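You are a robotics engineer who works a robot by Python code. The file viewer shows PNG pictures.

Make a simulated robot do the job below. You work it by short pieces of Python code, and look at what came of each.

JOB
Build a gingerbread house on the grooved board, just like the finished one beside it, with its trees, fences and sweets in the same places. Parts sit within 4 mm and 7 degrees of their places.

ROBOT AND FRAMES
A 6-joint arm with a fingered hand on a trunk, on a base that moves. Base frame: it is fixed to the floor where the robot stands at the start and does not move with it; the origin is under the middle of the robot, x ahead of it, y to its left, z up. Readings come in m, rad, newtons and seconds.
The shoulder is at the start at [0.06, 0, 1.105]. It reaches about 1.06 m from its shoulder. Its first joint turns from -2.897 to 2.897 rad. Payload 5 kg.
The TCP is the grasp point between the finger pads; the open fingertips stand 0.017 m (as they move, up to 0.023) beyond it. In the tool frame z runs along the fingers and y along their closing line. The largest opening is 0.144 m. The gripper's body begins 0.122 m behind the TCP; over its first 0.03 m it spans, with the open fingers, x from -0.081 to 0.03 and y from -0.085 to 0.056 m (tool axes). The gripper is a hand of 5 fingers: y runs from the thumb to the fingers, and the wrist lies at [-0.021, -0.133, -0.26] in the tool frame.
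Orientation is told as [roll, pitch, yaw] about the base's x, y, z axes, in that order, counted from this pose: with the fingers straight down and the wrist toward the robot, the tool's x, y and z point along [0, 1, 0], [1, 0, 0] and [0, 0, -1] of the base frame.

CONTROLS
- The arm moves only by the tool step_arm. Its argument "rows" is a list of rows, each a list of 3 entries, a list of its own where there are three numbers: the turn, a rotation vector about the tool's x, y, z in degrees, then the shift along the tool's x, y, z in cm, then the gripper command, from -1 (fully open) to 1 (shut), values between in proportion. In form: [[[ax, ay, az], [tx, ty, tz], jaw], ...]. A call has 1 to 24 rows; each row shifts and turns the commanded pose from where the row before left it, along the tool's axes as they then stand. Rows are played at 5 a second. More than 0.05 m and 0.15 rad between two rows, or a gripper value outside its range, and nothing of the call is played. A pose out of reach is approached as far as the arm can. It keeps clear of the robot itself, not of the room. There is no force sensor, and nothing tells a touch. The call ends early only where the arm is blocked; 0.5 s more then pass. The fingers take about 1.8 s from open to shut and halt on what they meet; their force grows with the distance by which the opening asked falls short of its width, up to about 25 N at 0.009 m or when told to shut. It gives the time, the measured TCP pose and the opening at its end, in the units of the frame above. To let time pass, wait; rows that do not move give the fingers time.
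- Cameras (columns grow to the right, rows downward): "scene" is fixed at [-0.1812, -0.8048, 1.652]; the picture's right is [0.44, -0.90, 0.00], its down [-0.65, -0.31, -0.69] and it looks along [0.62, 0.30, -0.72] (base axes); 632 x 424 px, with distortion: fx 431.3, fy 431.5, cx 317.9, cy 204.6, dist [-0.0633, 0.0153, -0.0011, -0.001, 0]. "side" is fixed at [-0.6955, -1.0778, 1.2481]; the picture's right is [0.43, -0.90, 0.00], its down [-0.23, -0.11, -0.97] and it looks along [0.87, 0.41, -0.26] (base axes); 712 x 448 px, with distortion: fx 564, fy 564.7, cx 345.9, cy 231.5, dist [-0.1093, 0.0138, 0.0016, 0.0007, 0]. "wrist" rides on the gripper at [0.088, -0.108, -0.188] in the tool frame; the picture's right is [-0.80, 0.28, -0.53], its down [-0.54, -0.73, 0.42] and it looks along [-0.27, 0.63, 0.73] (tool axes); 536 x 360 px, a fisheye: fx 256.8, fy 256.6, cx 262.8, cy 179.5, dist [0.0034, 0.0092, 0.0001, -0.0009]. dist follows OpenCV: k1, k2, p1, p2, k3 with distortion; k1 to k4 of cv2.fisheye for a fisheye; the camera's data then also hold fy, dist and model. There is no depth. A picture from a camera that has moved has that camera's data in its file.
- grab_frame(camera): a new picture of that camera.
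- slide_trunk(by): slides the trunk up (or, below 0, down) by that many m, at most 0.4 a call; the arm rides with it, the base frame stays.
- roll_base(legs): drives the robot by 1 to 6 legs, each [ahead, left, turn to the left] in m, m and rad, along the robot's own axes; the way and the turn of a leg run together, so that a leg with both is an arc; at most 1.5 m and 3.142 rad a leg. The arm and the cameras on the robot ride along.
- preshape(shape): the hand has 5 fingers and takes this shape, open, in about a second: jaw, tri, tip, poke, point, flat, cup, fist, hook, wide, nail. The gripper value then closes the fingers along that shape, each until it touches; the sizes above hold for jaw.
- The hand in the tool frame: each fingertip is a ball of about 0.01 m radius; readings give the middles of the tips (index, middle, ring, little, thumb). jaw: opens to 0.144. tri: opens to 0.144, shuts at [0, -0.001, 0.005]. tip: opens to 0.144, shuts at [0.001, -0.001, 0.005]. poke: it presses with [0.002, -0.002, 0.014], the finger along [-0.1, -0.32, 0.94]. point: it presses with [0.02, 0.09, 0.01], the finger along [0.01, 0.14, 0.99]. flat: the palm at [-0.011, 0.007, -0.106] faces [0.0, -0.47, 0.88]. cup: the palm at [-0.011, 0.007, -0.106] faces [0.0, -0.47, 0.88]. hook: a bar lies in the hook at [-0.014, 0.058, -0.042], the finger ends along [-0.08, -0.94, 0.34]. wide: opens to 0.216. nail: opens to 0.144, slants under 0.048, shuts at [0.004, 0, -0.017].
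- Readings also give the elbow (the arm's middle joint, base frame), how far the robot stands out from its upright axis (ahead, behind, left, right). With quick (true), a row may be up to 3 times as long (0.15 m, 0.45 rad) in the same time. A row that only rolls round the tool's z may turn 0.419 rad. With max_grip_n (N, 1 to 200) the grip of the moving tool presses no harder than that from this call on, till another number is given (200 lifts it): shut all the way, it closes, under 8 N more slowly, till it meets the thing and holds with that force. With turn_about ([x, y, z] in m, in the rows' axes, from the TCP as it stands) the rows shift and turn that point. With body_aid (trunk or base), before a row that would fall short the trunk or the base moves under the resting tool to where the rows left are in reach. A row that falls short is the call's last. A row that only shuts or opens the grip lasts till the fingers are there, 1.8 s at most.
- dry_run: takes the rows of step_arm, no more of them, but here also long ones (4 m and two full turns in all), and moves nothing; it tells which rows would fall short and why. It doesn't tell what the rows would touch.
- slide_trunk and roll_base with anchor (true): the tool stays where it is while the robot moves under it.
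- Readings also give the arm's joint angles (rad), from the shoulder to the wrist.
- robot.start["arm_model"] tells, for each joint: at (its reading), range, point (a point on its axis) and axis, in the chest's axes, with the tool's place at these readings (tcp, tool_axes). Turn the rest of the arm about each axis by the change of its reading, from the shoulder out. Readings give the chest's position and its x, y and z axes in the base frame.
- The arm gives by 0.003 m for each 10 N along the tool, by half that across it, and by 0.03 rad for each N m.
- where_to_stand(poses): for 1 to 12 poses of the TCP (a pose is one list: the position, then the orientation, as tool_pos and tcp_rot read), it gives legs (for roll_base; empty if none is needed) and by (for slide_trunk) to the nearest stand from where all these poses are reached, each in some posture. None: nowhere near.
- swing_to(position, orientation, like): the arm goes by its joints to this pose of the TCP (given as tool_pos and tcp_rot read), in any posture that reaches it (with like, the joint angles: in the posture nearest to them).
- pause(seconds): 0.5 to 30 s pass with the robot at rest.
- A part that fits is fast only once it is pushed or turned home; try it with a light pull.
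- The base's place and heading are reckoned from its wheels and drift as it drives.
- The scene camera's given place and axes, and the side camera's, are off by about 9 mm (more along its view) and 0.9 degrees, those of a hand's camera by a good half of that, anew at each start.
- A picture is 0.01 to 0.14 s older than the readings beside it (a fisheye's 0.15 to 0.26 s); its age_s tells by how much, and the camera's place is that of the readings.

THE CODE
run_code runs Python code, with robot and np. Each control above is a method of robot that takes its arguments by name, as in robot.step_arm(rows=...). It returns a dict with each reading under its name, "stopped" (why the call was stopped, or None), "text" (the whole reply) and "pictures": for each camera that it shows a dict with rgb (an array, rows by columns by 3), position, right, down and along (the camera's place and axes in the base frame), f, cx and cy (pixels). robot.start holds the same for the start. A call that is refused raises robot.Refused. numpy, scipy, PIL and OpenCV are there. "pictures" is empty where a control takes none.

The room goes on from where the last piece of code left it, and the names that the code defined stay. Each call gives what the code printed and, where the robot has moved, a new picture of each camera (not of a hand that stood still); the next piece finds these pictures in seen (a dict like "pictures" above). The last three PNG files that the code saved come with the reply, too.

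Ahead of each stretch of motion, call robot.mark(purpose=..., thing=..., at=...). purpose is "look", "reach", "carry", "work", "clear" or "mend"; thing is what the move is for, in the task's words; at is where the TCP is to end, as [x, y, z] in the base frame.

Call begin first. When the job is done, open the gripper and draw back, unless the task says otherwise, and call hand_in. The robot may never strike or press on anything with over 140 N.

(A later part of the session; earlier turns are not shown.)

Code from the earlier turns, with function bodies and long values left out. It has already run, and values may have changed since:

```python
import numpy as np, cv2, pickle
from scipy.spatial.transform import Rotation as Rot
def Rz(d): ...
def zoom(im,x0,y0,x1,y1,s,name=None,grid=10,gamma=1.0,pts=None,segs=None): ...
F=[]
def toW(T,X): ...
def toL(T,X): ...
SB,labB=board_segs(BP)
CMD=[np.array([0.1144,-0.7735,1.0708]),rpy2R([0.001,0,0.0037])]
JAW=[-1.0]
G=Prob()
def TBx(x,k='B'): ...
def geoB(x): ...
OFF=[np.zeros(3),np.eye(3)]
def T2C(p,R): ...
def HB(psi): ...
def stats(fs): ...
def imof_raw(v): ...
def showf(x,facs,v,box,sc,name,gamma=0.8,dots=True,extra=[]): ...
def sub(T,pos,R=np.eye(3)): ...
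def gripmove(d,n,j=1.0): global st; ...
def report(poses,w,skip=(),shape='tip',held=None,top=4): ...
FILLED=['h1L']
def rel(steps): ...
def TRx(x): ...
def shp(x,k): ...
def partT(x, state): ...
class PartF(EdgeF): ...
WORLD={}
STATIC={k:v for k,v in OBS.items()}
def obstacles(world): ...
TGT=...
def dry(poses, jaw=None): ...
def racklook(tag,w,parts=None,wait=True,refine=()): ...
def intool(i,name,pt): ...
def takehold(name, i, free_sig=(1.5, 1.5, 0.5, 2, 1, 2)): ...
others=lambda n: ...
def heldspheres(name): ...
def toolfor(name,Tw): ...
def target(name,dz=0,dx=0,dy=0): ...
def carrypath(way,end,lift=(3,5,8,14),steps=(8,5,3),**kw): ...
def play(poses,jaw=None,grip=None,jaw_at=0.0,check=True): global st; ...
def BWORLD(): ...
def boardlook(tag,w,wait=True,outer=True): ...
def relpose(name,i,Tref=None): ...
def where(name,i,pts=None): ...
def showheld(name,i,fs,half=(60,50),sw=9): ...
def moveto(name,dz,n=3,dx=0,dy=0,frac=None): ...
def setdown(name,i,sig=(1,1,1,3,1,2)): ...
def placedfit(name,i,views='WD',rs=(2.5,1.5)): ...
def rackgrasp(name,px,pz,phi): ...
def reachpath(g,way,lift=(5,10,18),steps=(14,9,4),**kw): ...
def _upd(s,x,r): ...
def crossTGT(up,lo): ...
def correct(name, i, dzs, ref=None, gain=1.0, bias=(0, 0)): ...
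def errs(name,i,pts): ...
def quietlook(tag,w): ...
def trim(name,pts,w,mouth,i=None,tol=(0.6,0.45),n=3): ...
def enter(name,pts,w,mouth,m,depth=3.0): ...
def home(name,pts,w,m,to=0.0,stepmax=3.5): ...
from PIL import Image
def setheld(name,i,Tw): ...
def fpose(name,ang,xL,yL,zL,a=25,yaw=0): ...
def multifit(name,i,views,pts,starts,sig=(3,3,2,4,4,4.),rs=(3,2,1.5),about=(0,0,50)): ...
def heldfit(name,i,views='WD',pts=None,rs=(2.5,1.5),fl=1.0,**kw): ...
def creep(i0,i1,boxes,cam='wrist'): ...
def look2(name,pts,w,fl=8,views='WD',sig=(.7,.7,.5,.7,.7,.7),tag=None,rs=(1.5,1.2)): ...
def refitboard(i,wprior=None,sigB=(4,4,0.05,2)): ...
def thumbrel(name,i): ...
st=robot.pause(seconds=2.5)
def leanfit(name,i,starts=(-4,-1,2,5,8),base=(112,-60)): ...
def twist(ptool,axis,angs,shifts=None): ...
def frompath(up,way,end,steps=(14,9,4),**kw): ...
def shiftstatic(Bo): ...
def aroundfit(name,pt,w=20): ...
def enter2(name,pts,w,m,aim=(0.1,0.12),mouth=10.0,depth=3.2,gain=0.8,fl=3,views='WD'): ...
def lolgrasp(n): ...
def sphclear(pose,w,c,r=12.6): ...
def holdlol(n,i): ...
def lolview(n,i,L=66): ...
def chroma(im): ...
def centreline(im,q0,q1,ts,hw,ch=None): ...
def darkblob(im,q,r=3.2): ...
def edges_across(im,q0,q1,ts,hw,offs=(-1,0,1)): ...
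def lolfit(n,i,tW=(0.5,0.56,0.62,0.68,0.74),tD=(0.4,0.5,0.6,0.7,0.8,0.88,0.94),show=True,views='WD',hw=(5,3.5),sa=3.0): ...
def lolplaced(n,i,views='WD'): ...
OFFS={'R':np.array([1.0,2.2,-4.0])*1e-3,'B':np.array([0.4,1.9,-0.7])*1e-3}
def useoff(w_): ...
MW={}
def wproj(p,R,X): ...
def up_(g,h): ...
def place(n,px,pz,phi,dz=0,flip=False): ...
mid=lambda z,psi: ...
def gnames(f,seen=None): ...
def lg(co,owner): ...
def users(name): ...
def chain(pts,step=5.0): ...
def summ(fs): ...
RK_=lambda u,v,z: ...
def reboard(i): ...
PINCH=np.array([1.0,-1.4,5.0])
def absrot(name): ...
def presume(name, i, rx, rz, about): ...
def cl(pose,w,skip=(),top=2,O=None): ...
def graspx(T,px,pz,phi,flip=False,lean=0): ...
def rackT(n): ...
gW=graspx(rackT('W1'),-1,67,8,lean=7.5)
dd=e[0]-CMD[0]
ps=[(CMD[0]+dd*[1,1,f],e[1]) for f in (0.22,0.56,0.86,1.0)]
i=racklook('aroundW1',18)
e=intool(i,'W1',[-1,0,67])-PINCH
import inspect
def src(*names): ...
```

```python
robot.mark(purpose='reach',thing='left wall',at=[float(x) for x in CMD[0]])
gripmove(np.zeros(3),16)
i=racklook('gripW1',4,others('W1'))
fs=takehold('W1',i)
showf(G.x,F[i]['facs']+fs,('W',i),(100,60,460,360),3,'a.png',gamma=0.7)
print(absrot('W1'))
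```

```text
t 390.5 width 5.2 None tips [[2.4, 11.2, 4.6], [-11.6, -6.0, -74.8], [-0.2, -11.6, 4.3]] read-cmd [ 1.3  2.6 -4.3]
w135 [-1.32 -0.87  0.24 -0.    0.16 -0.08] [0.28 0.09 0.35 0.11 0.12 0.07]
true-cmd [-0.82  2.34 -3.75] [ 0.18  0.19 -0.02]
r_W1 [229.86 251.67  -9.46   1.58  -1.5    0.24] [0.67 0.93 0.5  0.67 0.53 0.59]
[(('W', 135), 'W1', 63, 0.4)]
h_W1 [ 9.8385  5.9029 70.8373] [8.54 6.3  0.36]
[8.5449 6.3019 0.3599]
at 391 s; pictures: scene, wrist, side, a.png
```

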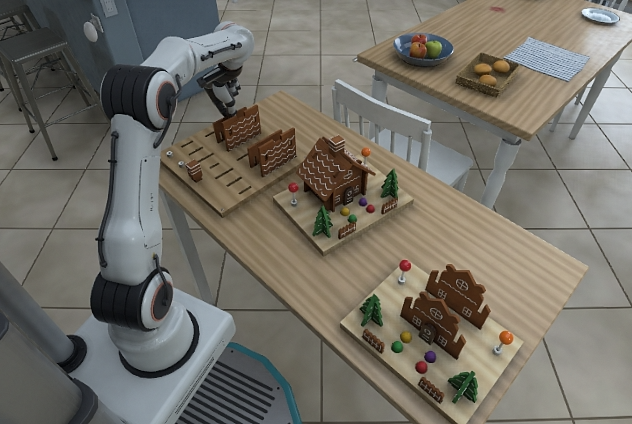

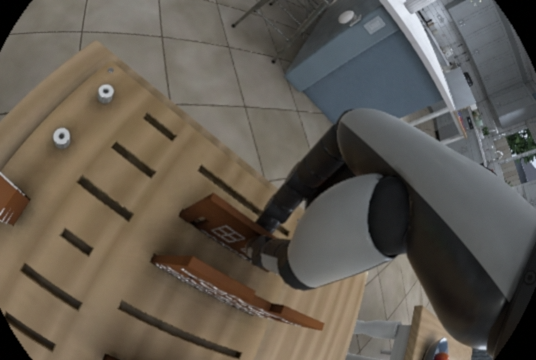

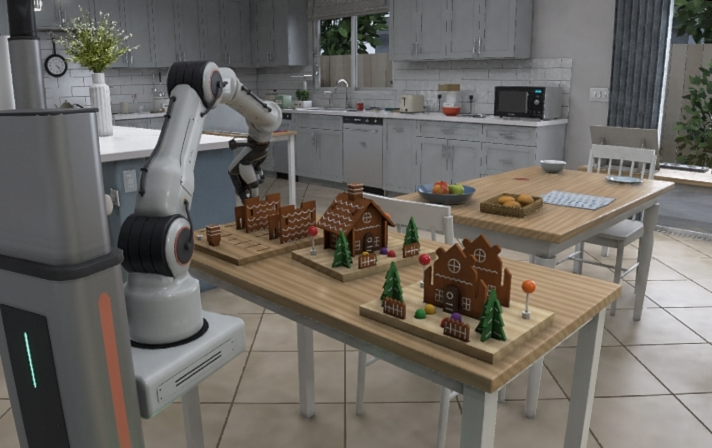

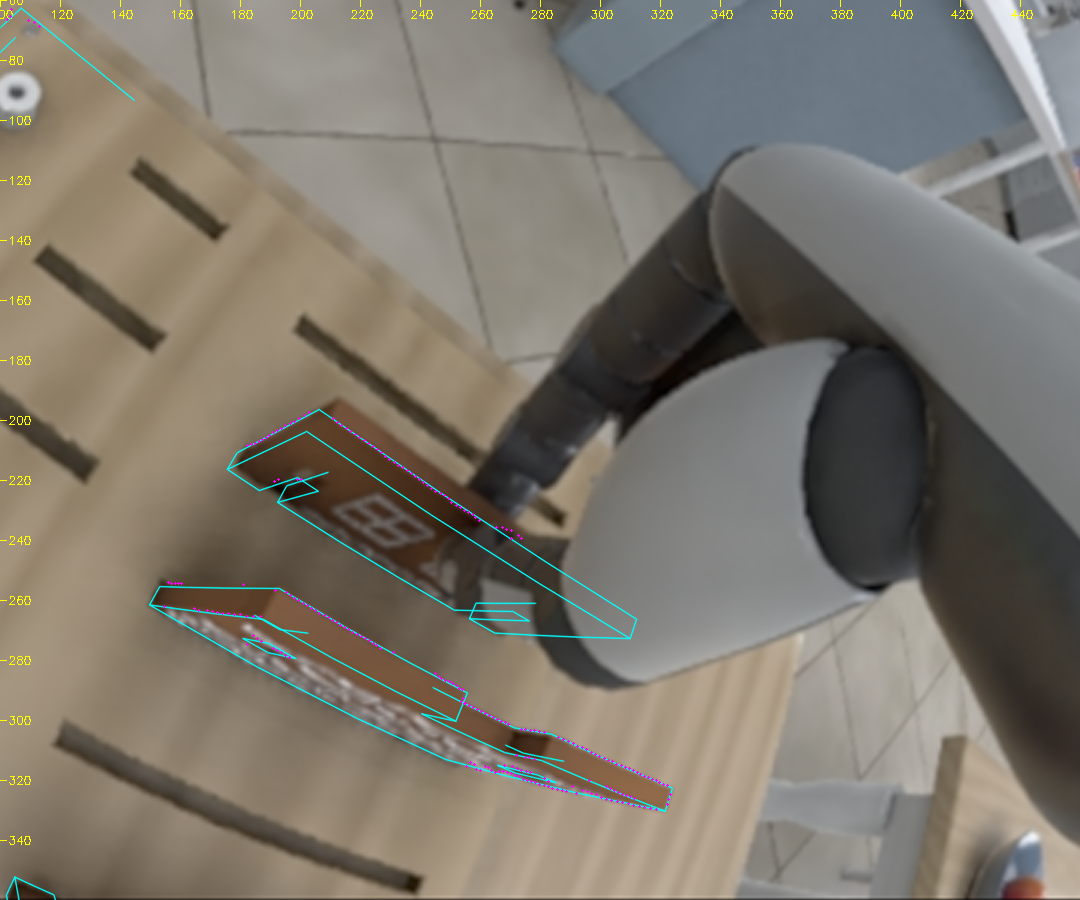

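```python
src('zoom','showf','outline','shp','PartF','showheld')
print(shp(G.x,'wall'),shp(G.x,'gable'),shp(G.x,'roof'))
zoom(F[i]['W']['rgb'] if 'W' in F[i] else None,(160,180,300,280),8,'a.png') if False else None
print(F[i].keys())
```

```text
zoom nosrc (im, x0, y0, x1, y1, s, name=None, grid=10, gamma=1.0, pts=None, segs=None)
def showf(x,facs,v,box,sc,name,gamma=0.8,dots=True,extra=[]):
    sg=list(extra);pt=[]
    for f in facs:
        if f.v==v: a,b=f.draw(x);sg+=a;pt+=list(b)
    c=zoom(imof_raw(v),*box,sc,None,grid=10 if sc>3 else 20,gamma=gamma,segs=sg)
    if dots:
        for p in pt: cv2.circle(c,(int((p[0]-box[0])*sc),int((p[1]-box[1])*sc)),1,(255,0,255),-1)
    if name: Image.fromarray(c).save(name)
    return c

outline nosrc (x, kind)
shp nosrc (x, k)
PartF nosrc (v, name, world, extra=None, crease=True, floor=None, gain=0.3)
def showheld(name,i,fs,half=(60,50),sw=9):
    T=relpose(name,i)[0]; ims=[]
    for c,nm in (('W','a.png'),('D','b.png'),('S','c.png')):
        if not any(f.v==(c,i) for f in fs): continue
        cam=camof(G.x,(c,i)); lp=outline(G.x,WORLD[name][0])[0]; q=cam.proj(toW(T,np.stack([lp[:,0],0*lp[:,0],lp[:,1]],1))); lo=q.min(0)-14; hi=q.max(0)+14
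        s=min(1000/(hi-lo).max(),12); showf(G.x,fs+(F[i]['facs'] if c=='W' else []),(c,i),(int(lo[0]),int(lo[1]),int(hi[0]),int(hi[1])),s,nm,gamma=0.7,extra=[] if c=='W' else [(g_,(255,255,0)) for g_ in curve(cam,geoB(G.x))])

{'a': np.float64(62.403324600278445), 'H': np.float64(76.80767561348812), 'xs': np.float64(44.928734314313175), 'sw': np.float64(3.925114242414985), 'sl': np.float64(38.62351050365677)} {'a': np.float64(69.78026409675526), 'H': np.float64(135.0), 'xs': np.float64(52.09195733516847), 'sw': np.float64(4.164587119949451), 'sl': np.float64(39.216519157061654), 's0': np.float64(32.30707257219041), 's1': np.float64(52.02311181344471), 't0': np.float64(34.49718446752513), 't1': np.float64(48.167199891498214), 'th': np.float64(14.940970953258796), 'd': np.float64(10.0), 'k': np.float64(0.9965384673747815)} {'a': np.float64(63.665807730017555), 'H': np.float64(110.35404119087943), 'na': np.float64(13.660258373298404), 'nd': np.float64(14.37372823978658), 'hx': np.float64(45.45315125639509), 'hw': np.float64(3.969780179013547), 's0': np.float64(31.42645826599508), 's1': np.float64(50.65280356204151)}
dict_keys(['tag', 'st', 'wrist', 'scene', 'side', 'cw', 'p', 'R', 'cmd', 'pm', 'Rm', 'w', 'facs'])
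at 391 s; pictures: none, as the robot has not moved
```

```python
a=zoom(imof_raw(('W',134)),165,175,295,270,7.5,None,gamma=0.6)
b=zoom(imof_raw(('W',135)),165,175,295,270,7.5,None,gamma=0.6)
Image.fromarray(np.vstack([a,b])).save('a.png')
W=WORLD
fsS=[PartF(('S',135),n,WORLD) for n in ('W1','R1','W2','R2')]
showf(G.x,fsS,('S',135),(195,85,305,185),9,'b.png',gamma=0.7)
fsD=[PartF(('D',135),n,WORLD) for n in ('W1','R1','W2','R2')]
showf(G.x,fsD,('D',135),(220,170,330,255),9,'c.png',gamma=0.7)
```

```text
at 391 s; pictures: a.png, b.png, c.png
```

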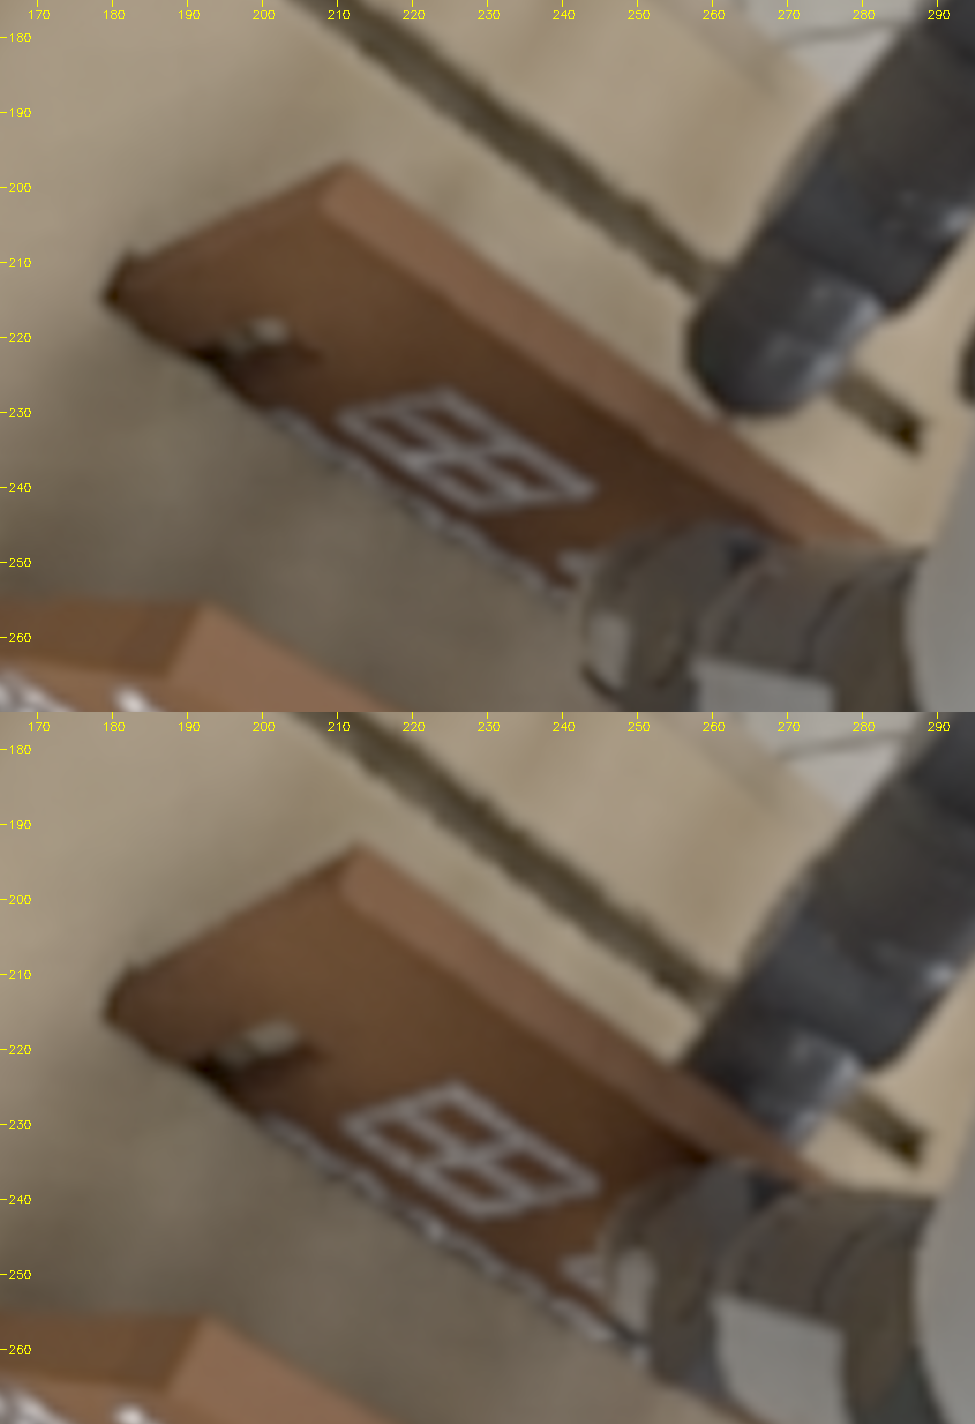

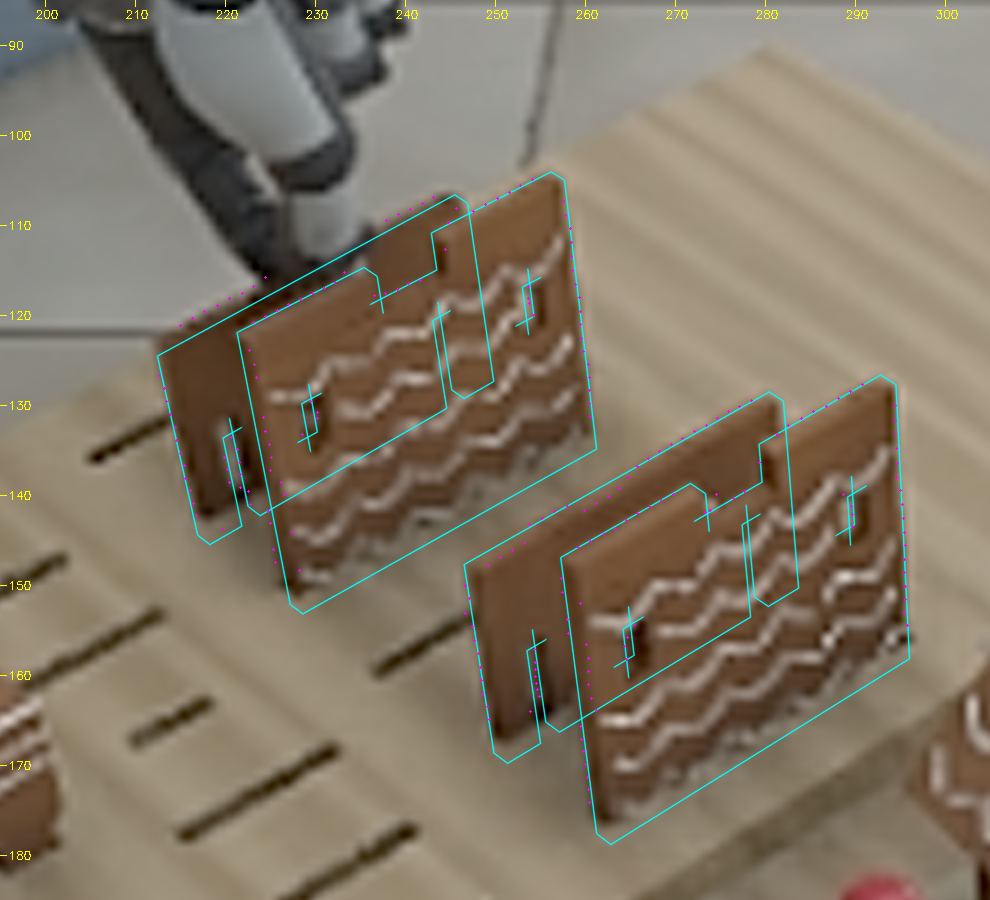

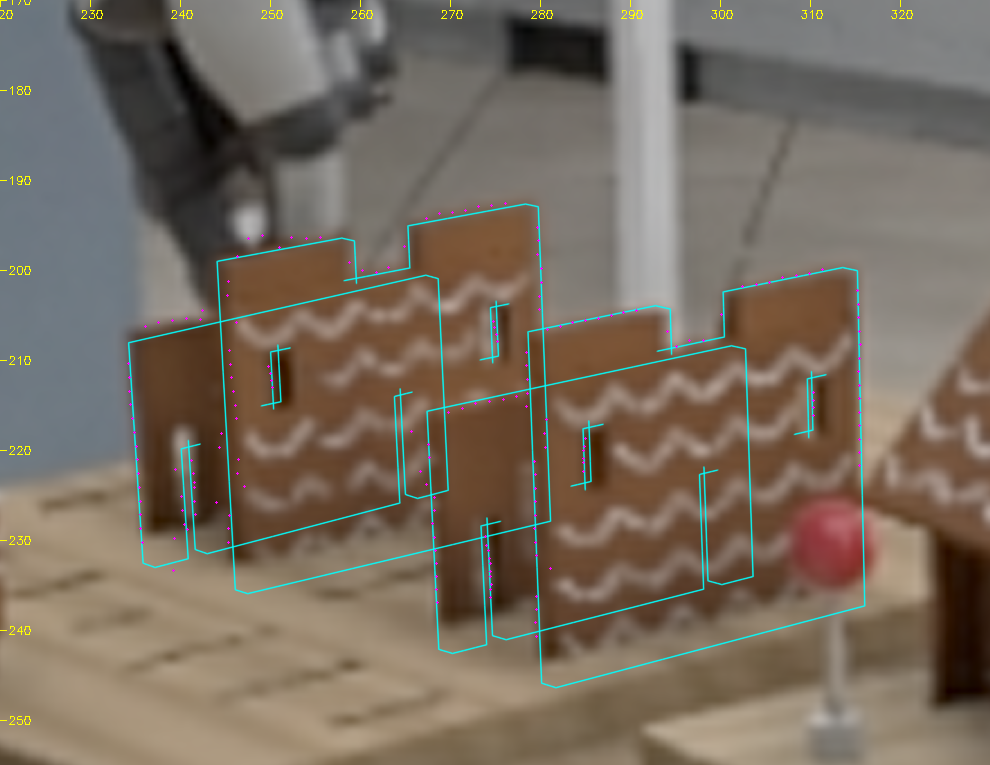

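```python
i=135
k='h_W1'; G.pr[k]=(G.x[k].copy(),np.array([3,3,3,4,4,4.]))
T0=relpose('W1',i)[0]
best=[]
for s in [(0,0,0,0,0,0),(0,0,3,0,0,0),(0,2,3,0,0,0),(0,2,0,-2,0,0),(0,2,2,-2,0,0),(0,0,3,0,0,-2),(0,0,2,0,2,0),(0,0,2,0,-2,0)]:
    Rr=Rot.from_rotvec(np.radians(s[3:])).as_matrix(); a=np.array([0,0,20.])
    setheld('W1',i,sub(T0,a-Rr@a+np.array(s[:3],float),Rr)); G.pr[k]=(G.x[k].copy(),np.array([3,3,3,4,4,4.]))
    fs=[PartF((c,i),'W1',WORLD) for c in 'WSD']
    G.solve(fs,free=[k],rs=(3,2,1.5))
    sc=sum(np.sum(np.exp(-(f.res(G.x)*f.sig)**2/(2*0.4**2))) for f in fs)
    T=relpose('W1',i)[0]; TR=TRx(G.x)
    best.append((sc,G.x[k].copy())); print(s,round(sc,1),np.round(G.x[k],1),np.round(toL(TR,T[0]),1),np.round(np.degrees(Rot.from_matrix(TR[1].T@T[1]).as_rotvec()),1))
best.sort(key=lambda b:-b[0]); G.x[k]=best[0][1]; G.pr[k]=(G.x[k].copy(),np.array([3,3,3,4,4,4.]))
G.solve(fs,free=[k],rs=(1.5,1.2)); stats(fs); print(absrot('W1'), intool(i,'W1',(-1,0,67)))
showf(G.x,fs,('W',i),(165,175,325,290),6,'a.png',gamma=0.6)
showf(G.x,fs,('S',135),(195,85,305,185),9,'b.png',gamma=0.7);
```

```text
(0, 0, 0, 0, 0, 0) 130.8 [ 9.   4.5 65.7  1.4 -1.1 -0.9] [230.  250.9  -4.2] [ 3.  -2.6 -0.7]
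(0, 0, 3, 0, 0, 0) 114.7 [ 9.   6.2 65.7  1.9 -1.1  0.6] [230.  252.6  -4.3] [ 3.4 -2.6  0.9]
(0, 2, 3, 0, 0, 0) 182.3 [ 6.9  8.9 69.2 -1.4  0.1 -1. ] [232.6 254.8  -7.8] [ 0.2 -1.4 -0.8]
(0, 2, 0, -2, 0, 0) 184.6 [ 9.1  6.6 70.2 -3.7  1.6  0. ] [230.5 252.5  -8.8] [-2.1  0.1  0.2]
(0, 2, 2, -2, 0, 0) 175.8 [ 9.   7.  70.1 -3.5  1.6  0.3] [230.6 252.8  -8.8] [-1.9  0.1  0.5]
(0, 0, 3, 0, 0, -2) 113.8 [ 9.   6.2 65.6  1.9 -1.1  0.6] [230.  252.6  -4.2] [ 3.4 -2.6  0.9]
(0, 0, 2, 0, 2, 0) 125.8 [ 9.   5.1 65.7  1.6 -1.  -0.3] [230.  251.5  -4.2] [ 3.2 -2.5 -0. ]
(0, 0, 2, 0, -2, 0) 127.0 [ 8.9  4.9 65.7  1.6 -1.1 -0.5] [230.  251.3  -4.1] [ 3.2 -2.6 -0.2]
[(('W', 135), 'W1', 160, 0.26), (('S', 135), 'W1', 37, 0.36), (('D', 135), 'W1', 31, 0.31)]
[4.6664 7.8994 0.4254] [0.8926 0.6927 3.7996]
at 391 s; pictures: a.png, b.png
```

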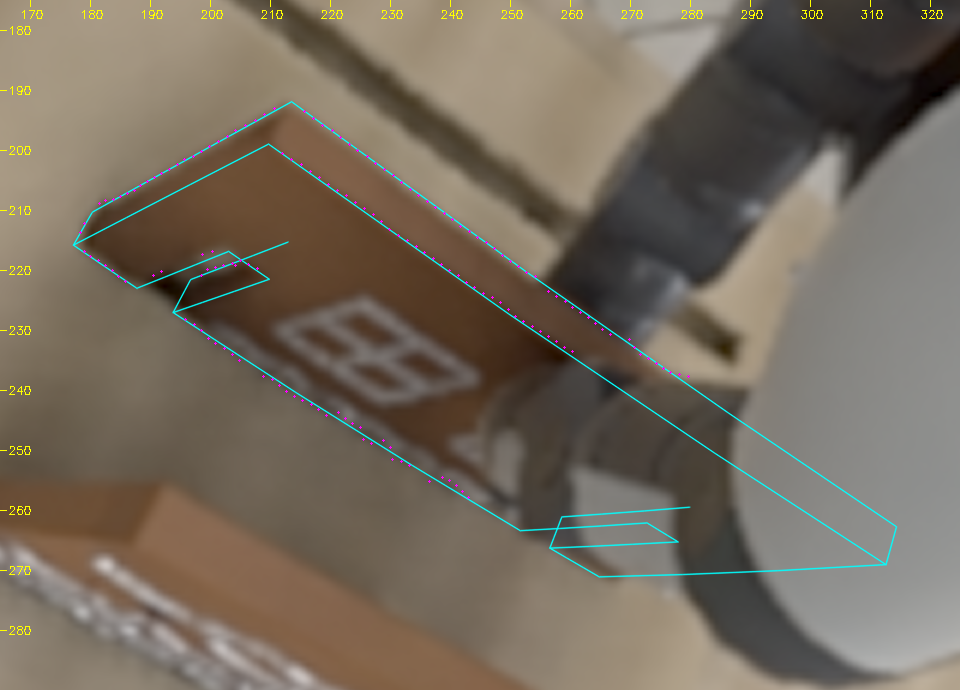

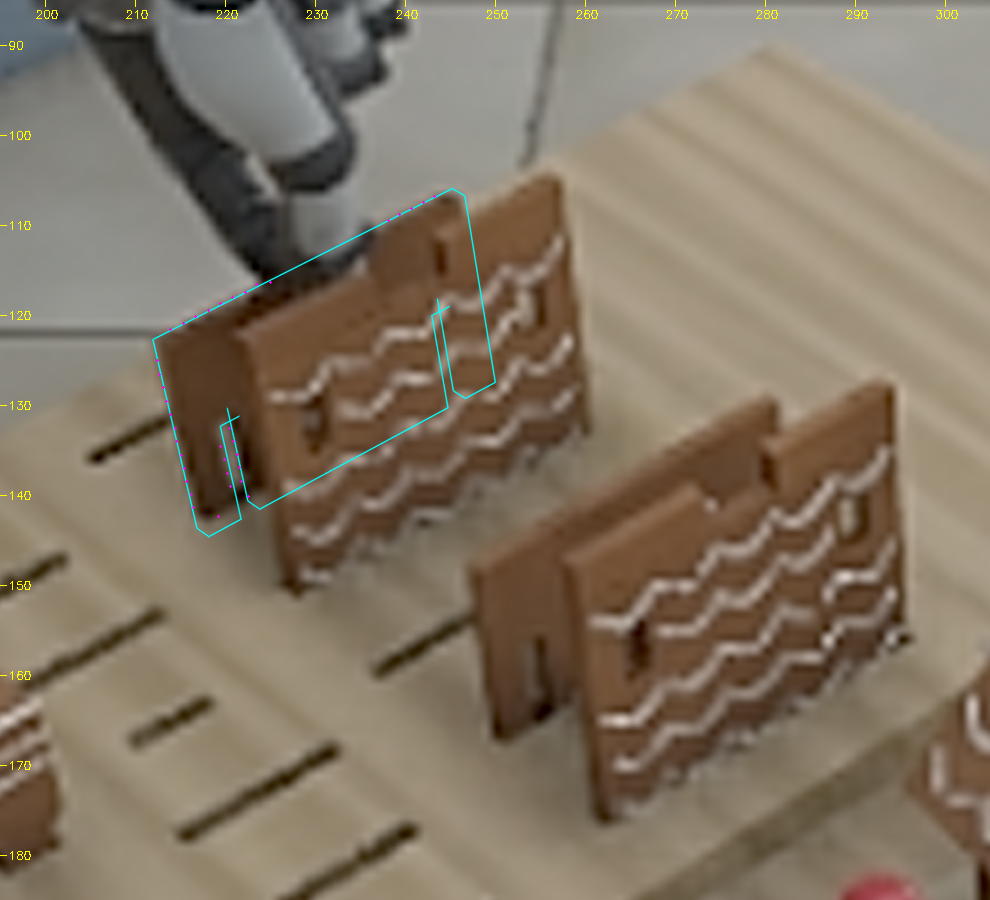

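```python
print(G.x['B'],G.x['bd'],FILLED,labB, TBx(G.x)[0])
print(np.round(np.array(geoB(G.x))[:,:,:]*1e3,0).shape if not isinstance(geoB(G.x),list) else len(geoB(G.x)))
for n in('W1','W2','R1','R2','G1','G2'): print(n,np.round(G.x['mm_'+n],2),np.round(G.x.get('b_'+n,np.zeros(1)),2))
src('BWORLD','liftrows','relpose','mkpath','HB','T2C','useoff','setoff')
print(MW['W1'])
```

```text
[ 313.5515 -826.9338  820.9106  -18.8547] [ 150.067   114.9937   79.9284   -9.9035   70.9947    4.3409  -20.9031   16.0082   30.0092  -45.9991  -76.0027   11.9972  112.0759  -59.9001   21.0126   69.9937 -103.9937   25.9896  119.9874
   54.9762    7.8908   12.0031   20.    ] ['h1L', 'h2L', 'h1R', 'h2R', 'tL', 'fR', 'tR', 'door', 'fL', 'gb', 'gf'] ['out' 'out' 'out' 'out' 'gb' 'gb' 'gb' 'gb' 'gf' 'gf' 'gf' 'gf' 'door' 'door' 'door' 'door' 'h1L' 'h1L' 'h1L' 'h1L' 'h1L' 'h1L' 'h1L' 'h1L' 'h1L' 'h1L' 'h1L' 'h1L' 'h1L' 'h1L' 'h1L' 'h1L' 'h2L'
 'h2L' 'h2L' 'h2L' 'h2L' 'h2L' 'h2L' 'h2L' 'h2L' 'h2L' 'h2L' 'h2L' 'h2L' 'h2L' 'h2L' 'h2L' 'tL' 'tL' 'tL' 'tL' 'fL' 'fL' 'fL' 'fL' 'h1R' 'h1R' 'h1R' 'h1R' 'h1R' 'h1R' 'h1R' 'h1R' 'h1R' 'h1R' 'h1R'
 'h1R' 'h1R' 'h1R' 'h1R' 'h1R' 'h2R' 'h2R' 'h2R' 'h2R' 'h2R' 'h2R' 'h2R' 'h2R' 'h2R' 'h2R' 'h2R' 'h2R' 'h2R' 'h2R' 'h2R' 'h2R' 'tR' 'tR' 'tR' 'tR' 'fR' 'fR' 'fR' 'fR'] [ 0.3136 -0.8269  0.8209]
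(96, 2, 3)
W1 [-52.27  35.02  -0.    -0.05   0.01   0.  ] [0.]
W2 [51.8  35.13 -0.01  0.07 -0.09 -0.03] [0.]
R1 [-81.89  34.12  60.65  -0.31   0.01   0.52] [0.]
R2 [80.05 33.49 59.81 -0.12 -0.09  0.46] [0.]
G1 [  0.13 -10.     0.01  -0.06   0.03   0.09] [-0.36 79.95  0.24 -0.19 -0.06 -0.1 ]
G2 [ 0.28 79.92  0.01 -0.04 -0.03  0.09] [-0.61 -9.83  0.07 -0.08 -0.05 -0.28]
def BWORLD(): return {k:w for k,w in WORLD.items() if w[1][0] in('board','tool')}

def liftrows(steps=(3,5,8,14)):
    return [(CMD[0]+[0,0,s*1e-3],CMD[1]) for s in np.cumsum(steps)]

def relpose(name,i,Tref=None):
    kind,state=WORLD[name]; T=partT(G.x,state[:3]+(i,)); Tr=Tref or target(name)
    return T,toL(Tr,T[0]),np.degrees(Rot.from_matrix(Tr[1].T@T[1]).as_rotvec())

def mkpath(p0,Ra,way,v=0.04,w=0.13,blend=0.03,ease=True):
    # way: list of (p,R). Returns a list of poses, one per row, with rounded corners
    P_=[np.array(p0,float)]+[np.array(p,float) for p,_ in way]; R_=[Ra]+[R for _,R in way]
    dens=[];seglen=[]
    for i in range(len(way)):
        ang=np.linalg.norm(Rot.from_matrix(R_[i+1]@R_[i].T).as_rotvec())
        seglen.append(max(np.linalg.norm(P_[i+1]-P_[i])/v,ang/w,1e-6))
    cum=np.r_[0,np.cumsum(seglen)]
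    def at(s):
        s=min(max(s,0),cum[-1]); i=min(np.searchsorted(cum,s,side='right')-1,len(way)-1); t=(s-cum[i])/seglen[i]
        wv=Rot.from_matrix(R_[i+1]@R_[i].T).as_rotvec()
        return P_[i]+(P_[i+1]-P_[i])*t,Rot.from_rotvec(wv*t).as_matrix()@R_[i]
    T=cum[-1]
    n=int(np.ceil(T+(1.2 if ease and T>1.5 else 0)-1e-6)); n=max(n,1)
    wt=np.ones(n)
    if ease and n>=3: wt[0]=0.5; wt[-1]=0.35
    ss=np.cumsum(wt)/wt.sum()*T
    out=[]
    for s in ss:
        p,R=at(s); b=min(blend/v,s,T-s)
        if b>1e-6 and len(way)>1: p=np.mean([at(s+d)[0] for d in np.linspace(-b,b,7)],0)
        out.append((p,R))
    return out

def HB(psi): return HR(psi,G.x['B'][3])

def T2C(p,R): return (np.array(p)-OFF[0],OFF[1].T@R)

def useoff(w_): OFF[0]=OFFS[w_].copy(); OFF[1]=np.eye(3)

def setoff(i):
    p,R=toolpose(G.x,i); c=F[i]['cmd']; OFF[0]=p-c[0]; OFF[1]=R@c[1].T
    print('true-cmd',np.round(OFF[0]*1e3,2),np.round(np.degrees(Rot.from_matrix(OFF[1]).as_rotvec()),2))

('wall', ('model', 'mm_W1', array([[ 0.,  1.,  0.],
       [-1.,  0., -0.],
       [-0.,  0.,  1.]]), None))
at 391 s; pictures: none, as the robot has not moved
```

```python
presume('W1',135,-3.2,2.0,(-1,0,67))
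OBS=obstacles(WORLD)
offR=[OFF[0].copy(),OFF[1].copy()]
useoff('B')
end=T2C(*toolfor('W1',target('W1',100,-9,0))); print(end[0], np.round(np.degrees(Rot.from_matrix(end[1]@HB(-90).T).as_rotvec()),1))
def tryway(way,lift=(3,5,9,16,28,36),steps=(10,5)):
    ps=carrypath(way,end,lift=lift,steps=steps,v=0.047,w=0.149)
    report(ps[3:],4,held=heldspheres('W1'),top=6); return ps
ps=tryway([((0.66,-0.13,1.06),CMD[1]),((0.53,-0.27,1.10),HB(62)),((0.50,-0.42,1.12),HB(25)),((0.40,-0.63,1.10),HB(-30))])
print(np.round([p for p,_ in ps],3)[::2])
```

```text
presumed [-3.08  7.79  2.54] [  8.9  -3.1  70.2 -11.7   1.7   1.4]
[ 0.3669 -0.7818  0.9925] [-0.4  8.4 -2.5]
31 rows err 0.0 smin 0.086 step 0.2 q [ 0.75  0.15  0.    1.64 -1.17  1.5   0.92] [(3.8, 'rack', 'held', 0), (10.2, 'G2', 'held', 92), (10.5, 'G1', 'held', 92), (16.1, 'R1', 'thumb', 0), (21.6, 'table', 'held', 0), (55.3, 'lolR', 'held', 92)]
[[ 0.704 -0.083  0.889]
 [ 0.704 -0.083  0.903]
 [ 0.704 -0.083  0.947]
 [ 0.694 -0.094  1.   ]
 [ 0.649 -0.141  1.061]
 [ 0.589 -0.207  1.082]
 [ 0.533 -0.274  1.1  ]
 [ 0.516 -0.342  1.11 ]
 [ 0.501 -0.41   1.118]
 [ 0.474 -0.474  1.115]
 [ 0.444 -0.539  1.109]
 [ 0.413 -0.603  1.103]
 [ 0.395 -0.653  1.086]
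 [ 0.386 -0.694  1.061]
 [ 0.377 -0.734  1.036]
 [ 0.368 -0.775  1.012]
 [ 0.367 -0.782  0.997]]
at 391 s; pictures: none, as the robot has not moved
```

```python
assert dry(ps)
robot.mark(purpose='carry',thing='left wall',at=[float(x) for x in T2C(*toolfor('W1',target('W1')))[0]])
play(ps)
i=boardlook('hoverW1',4)
ptsW=[(-45,0,0),(45,0,0),(-45,0,38.6),(45,0,38.6)]
fs=multifit('W1',i,'WDS',ptsW,[(0,0,0,0,0,0),(0,0,0,4,0,0),(0,0,0,-3,0,0),(0,0,0,0,3,0),(0,0,0,0,-3,0),(0,0,0,0,0,-2),(0,0,0,7,0,-2)],about=(-1,0,67))
print(absrot('W1')); showheld('W1',i,fs)
```

```text
every row is in reach
t 400.0 rows 34 read-cmd mm [ 1.1  3.9 -1.7] deg [-0.06  0.22  0.3 ] width 5.2 trunk [-0.364, 0.226]
w136 [-0.64 -0.53 -1.14 -0.1  -0.06 -0.08] [0.36 0.28 0.42 0.09 0.13 0.05]
[(('W', 136), 'board', 219, 0.17)]
true-cmd [-0.56  3.02 -2.68] [-0.15  0.15  0.22]
254.1 [  9.6  -1.9  69.4 -10.4   1.9   2.3] (0, 0, 0, 0, -3, 0)
244.7 [  9.9  -2.   69.4 -10.3   2.    2.3] (0, 0, 0, 0, 0, -2)
243.1 [  9.9  -2.1  69.3 -10.3   2.1   2.3] (0, 0, 0, 0, 3, 0)
242.5 [  9.9  -2.   69.3 -10.4   2.    2.3] (0, 0, 0, 0, 0, 0)
h_W1 [  9.89  -2.04  69.29 -10.33   2.04   2.29] [0.23 0.15 0.28 0.14 0.29 0.13]
[(('W', 136), 'W1', 183, 0.31), (('D', 136), 'W1', 74, 0.36), (('S', 136), 'W1', 51, 0.29)]
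W1 origin vs target [ 0.3  -8.51 98.87] rot deg [1.56 0.17 1.15]
  pts-target [[0.31, -9.41, 98.99], [0.29, -7.61, 98.75], [0.44, -10.46, 98.98], [0.42, -8.65, 98.73]]
[-1.6537  8.101   3.358 ]
at 401 s; pictures: scene, wrist, side, a.png, b.png, c.png
```

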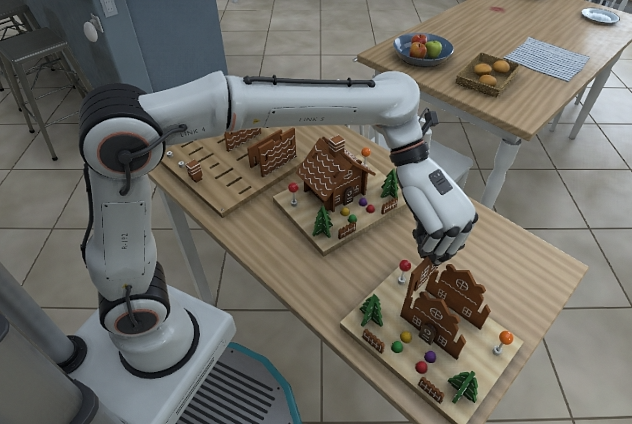

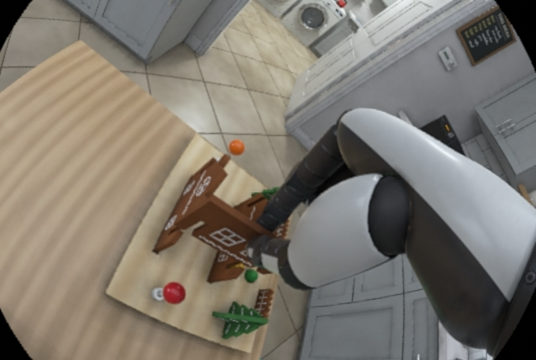

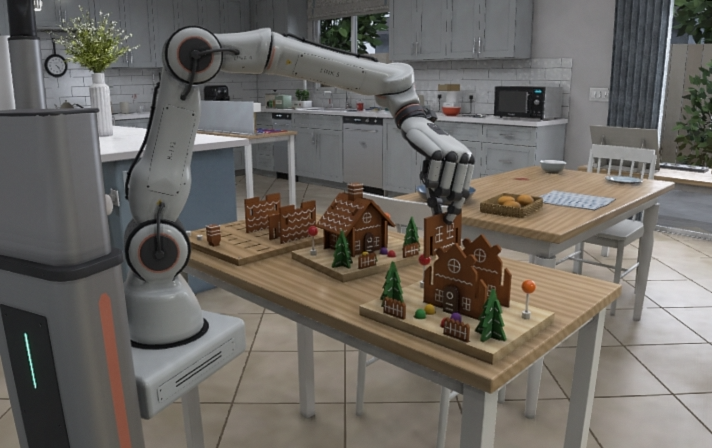

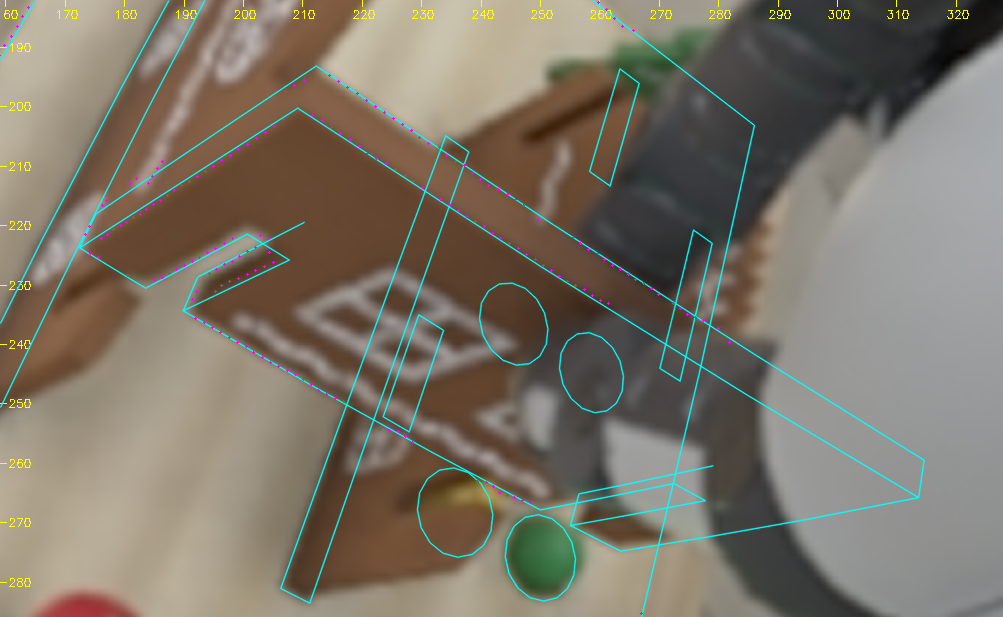

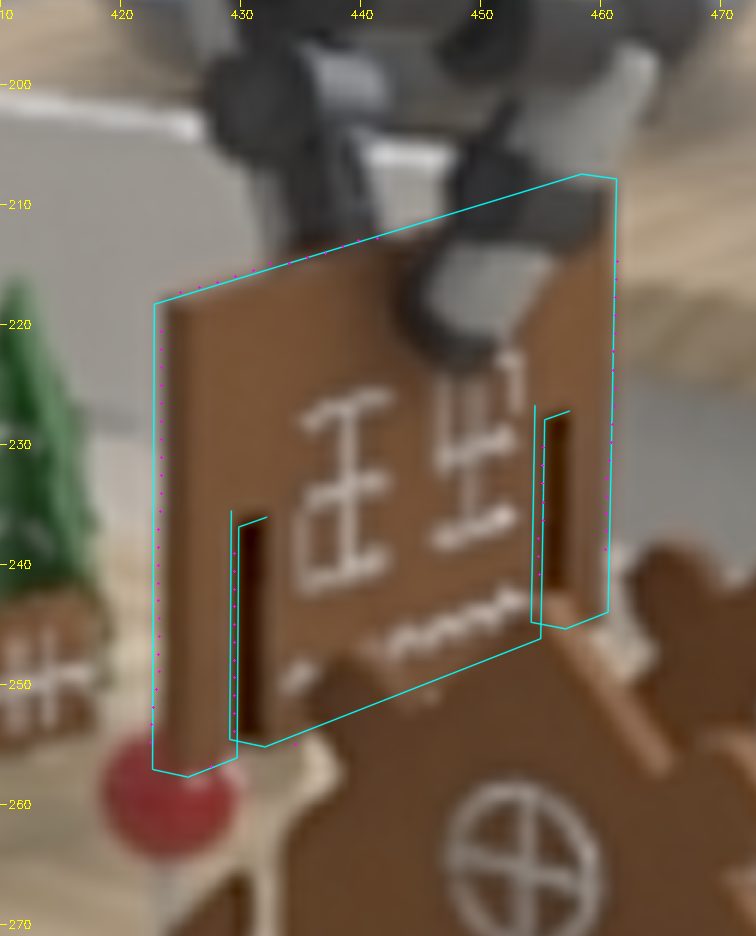

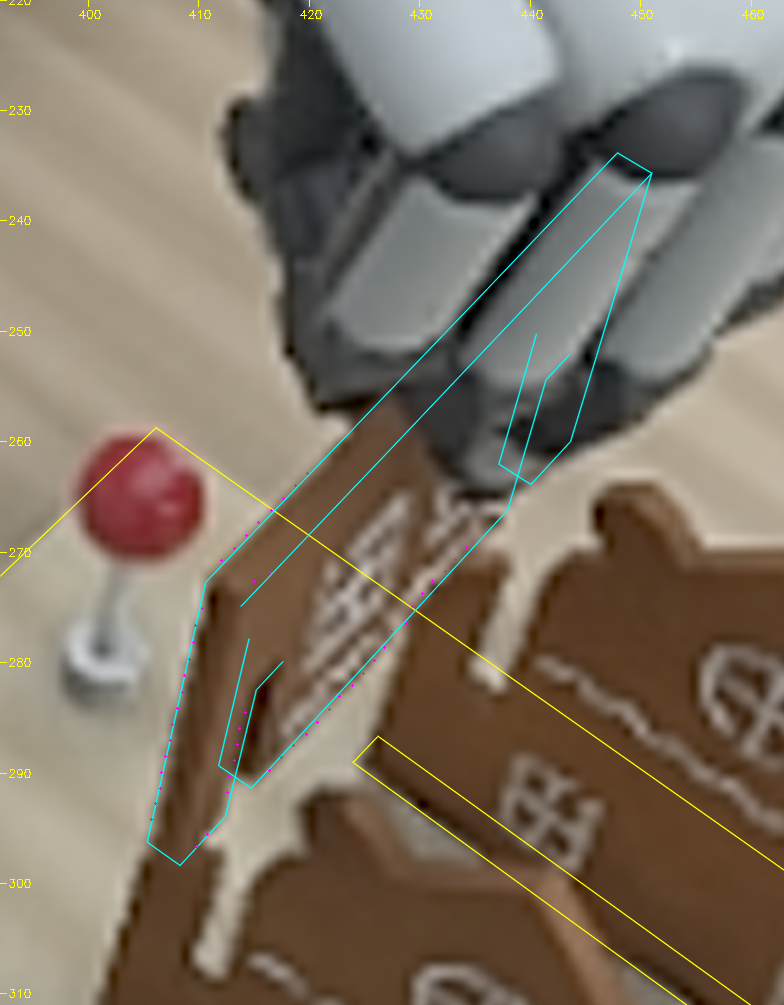

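```python
for n in ('G1','G2'):
    k='b_'+n; G.pr[k]=(G.x[k].copy(),np.array([.6,.3,.2,1,.3,.3]))
    fs=placedfit(n,i,'WDS',rs=(2,1.3))
def slots(side):
    out=[]
    for n in ('G1','G2'):
        T=partT(G.x,WORLD[n][1]); pts=np.array([[-52.1,0,39],[52.1,0,39],[-52.1,0,83],[52.1,0,83]]); q=toL(TBx(G.x),toW(T,pts)); out.append(q[np.sign(q[:,0])==side])
    return np.round(np.array(out),2)
print(slots(-1).tolist(),slots(1).tolist())
fs=[PartF(('W',i),n,BWORLD()) for n in('G1','G2')]
showf(G.x,fs,('W',i),(140,140,290,300),6,'a.png',gamma=0.7);
```

```text
b_G1 [-0.16 79.95  0.4  -0.05 -0.01 -0.2 ] [0.21 0.19 0.15 0.12 0.16 0.1 ]
[(('W', 136), 'G1', 125, 0.3), (('D', 136), 'G1', 81, 0.29), (('S', 136), 'G1', 84, 0.15)]
G1 origin vs target [-0.16 -0.05  0.4 ] rot deg [-0.05 -0.01 -0.2 ]
b_G2 [-0.51 -9.79  0.16 -0.03 -0.08 -0.31] [0.22 0.24 0.17 0.19 0.17 0.13]
[(('W', 136), 'G2', 83, 0.24), (('D', 136), 'G2', 105, 0.34), (('S', 136), 'G2', 82, 0.26)]
G2 origin vs target [-0.51  0.21  0.16] rot deg [-0.03 -0.08 -0.31]
[[[-52.27, 80.17, 39.39], [-52.28, 80.2, 83.39]], [[-52.67, -9.49, 39.09], [-52.74, -9.46, 83.09]]] [[[51.93, 79.8, 39.41], [51.92, 79.83, 83.41]], [[51.53, -10.06, 39.24], [51.46, -10.03, 83.24]]]
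at 401 s; pictures: a.png
```

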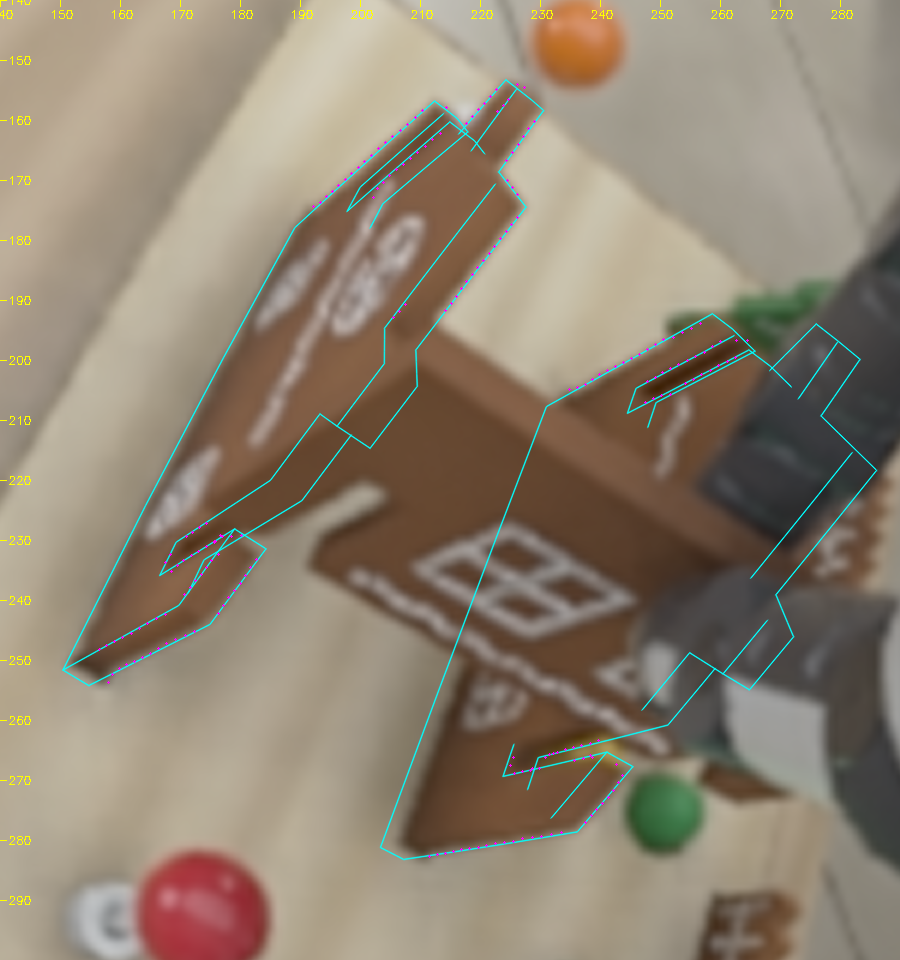

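```python
TGT['W1']=(np.array([-52.5,35.3,0]),Rz(-90.27)); TGT['W2']=(np.array([51.7,34.9,0]),Rz(-90.27))
print(np.round(TGT['W1'][1],3))
OBS=obstacles(WORLD)
for dz in (89,50,10,5,0): print(dz,cl(toolfor('W1',target('W1',dz)),4,top=3))
moveto('W1',89,n=3)
i,m=look2('W1',ptsW,4,fl=1,views='WDS')
```

```text
[[-0.005  1.     0.   ]
 [-1.    -0.005 -0.   ]
 [-0.     0.     1.   ]]
89 [(42.6, 'G2', 'index'), (43.6, 'G1', 'index'), (83.2, 'lolR', 'thumb')]
50 [(29.7, 'G1', 'index'), (31.6, 'G2', 'index'), (53.0, 'lolR', 'thumb')]
10 [(8.0, 'G2', 'ring'), (20.2, 'G1', 'index'), (29.4, 'lolR', 'thumb')]
5 [(4.7, 'G2', 'ring'), (18.9, 'G1', 'index'), (26.6, 'lolR', 'thumb')]
0 [(2.6, 'G2', 'ring'), (17.6, 'G1', 'index'), (23.9, 'lolR', 'thumb')]
t 401.4 rows 3 read-cmd mm [ 0.2  4.4 -2.7] deg [-0.35  0.13  0.28] width 5.2 trunk [-0.364, 0.226]
137 W1 err [[-0.17, -0.46, 89.67], [-0.08, -0.46, 89.65], [-0.28, -0.47, 89.67], [-0.19, -0.47, 89.65]] rot [0.2 0.  0.1] h [  9.6  -2.   69.2 -10.4   1.9   2.4] [('W', 187, 0.35), ('D', 65, 0.27), ('S', 58, 0.31)]
at 402 s; pictures: scene, wrist, side
```

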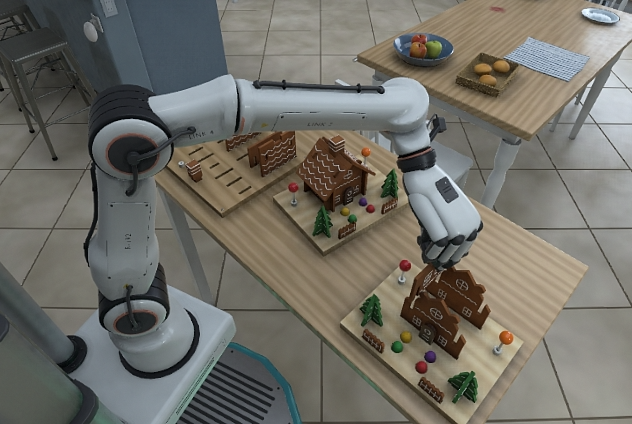

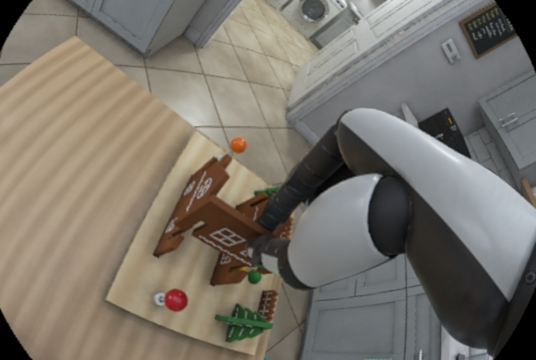

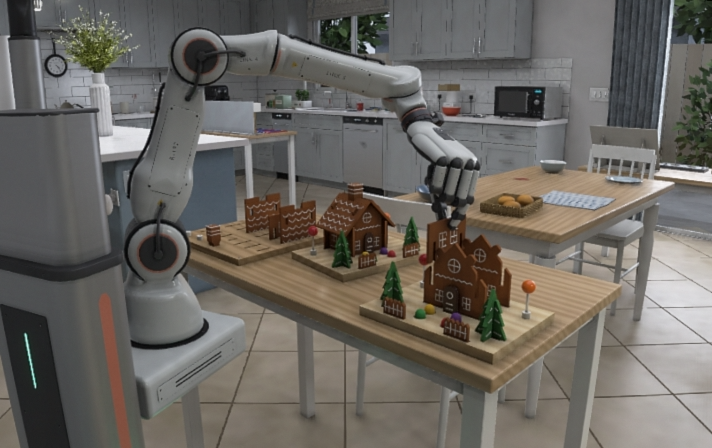

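```python
rel([(0.15,0.4,-3),(0.15,0.4,-9),(0.15,0.4,-19),(0.15,0.4,-29),(0.15,0.4,-36),(0.15,0.4,-39.5)])
i,m=look2('W1',ptsW,4,fl=1,views='WDS'); showheld('W1',i,F[i]['hf'])
```

```text
t 403.6 rows 6 read-cmd mm [-0.1  1.4 -1.2] deg [-0.34  0.01  0.17] width 5.2 trunk [-0.364, 0.226]
138 W1 err [[1.89, 0.9, 50.94], [1.57, 0.9, 50.96], [1.72, 0.9, 50.94], [1.41, 0.91, 50.96]] rot [ 0.2 -0.  -0.2] h [  9.6  -2.1  69.1 -10.3   1.8   2.1] [('W', 167, 0.35), ('D', 43, 0.33), ('S', 34, 0.24)]
at 404 s; pictures: scene, wrist, side, a.png, b.png, c.png
```

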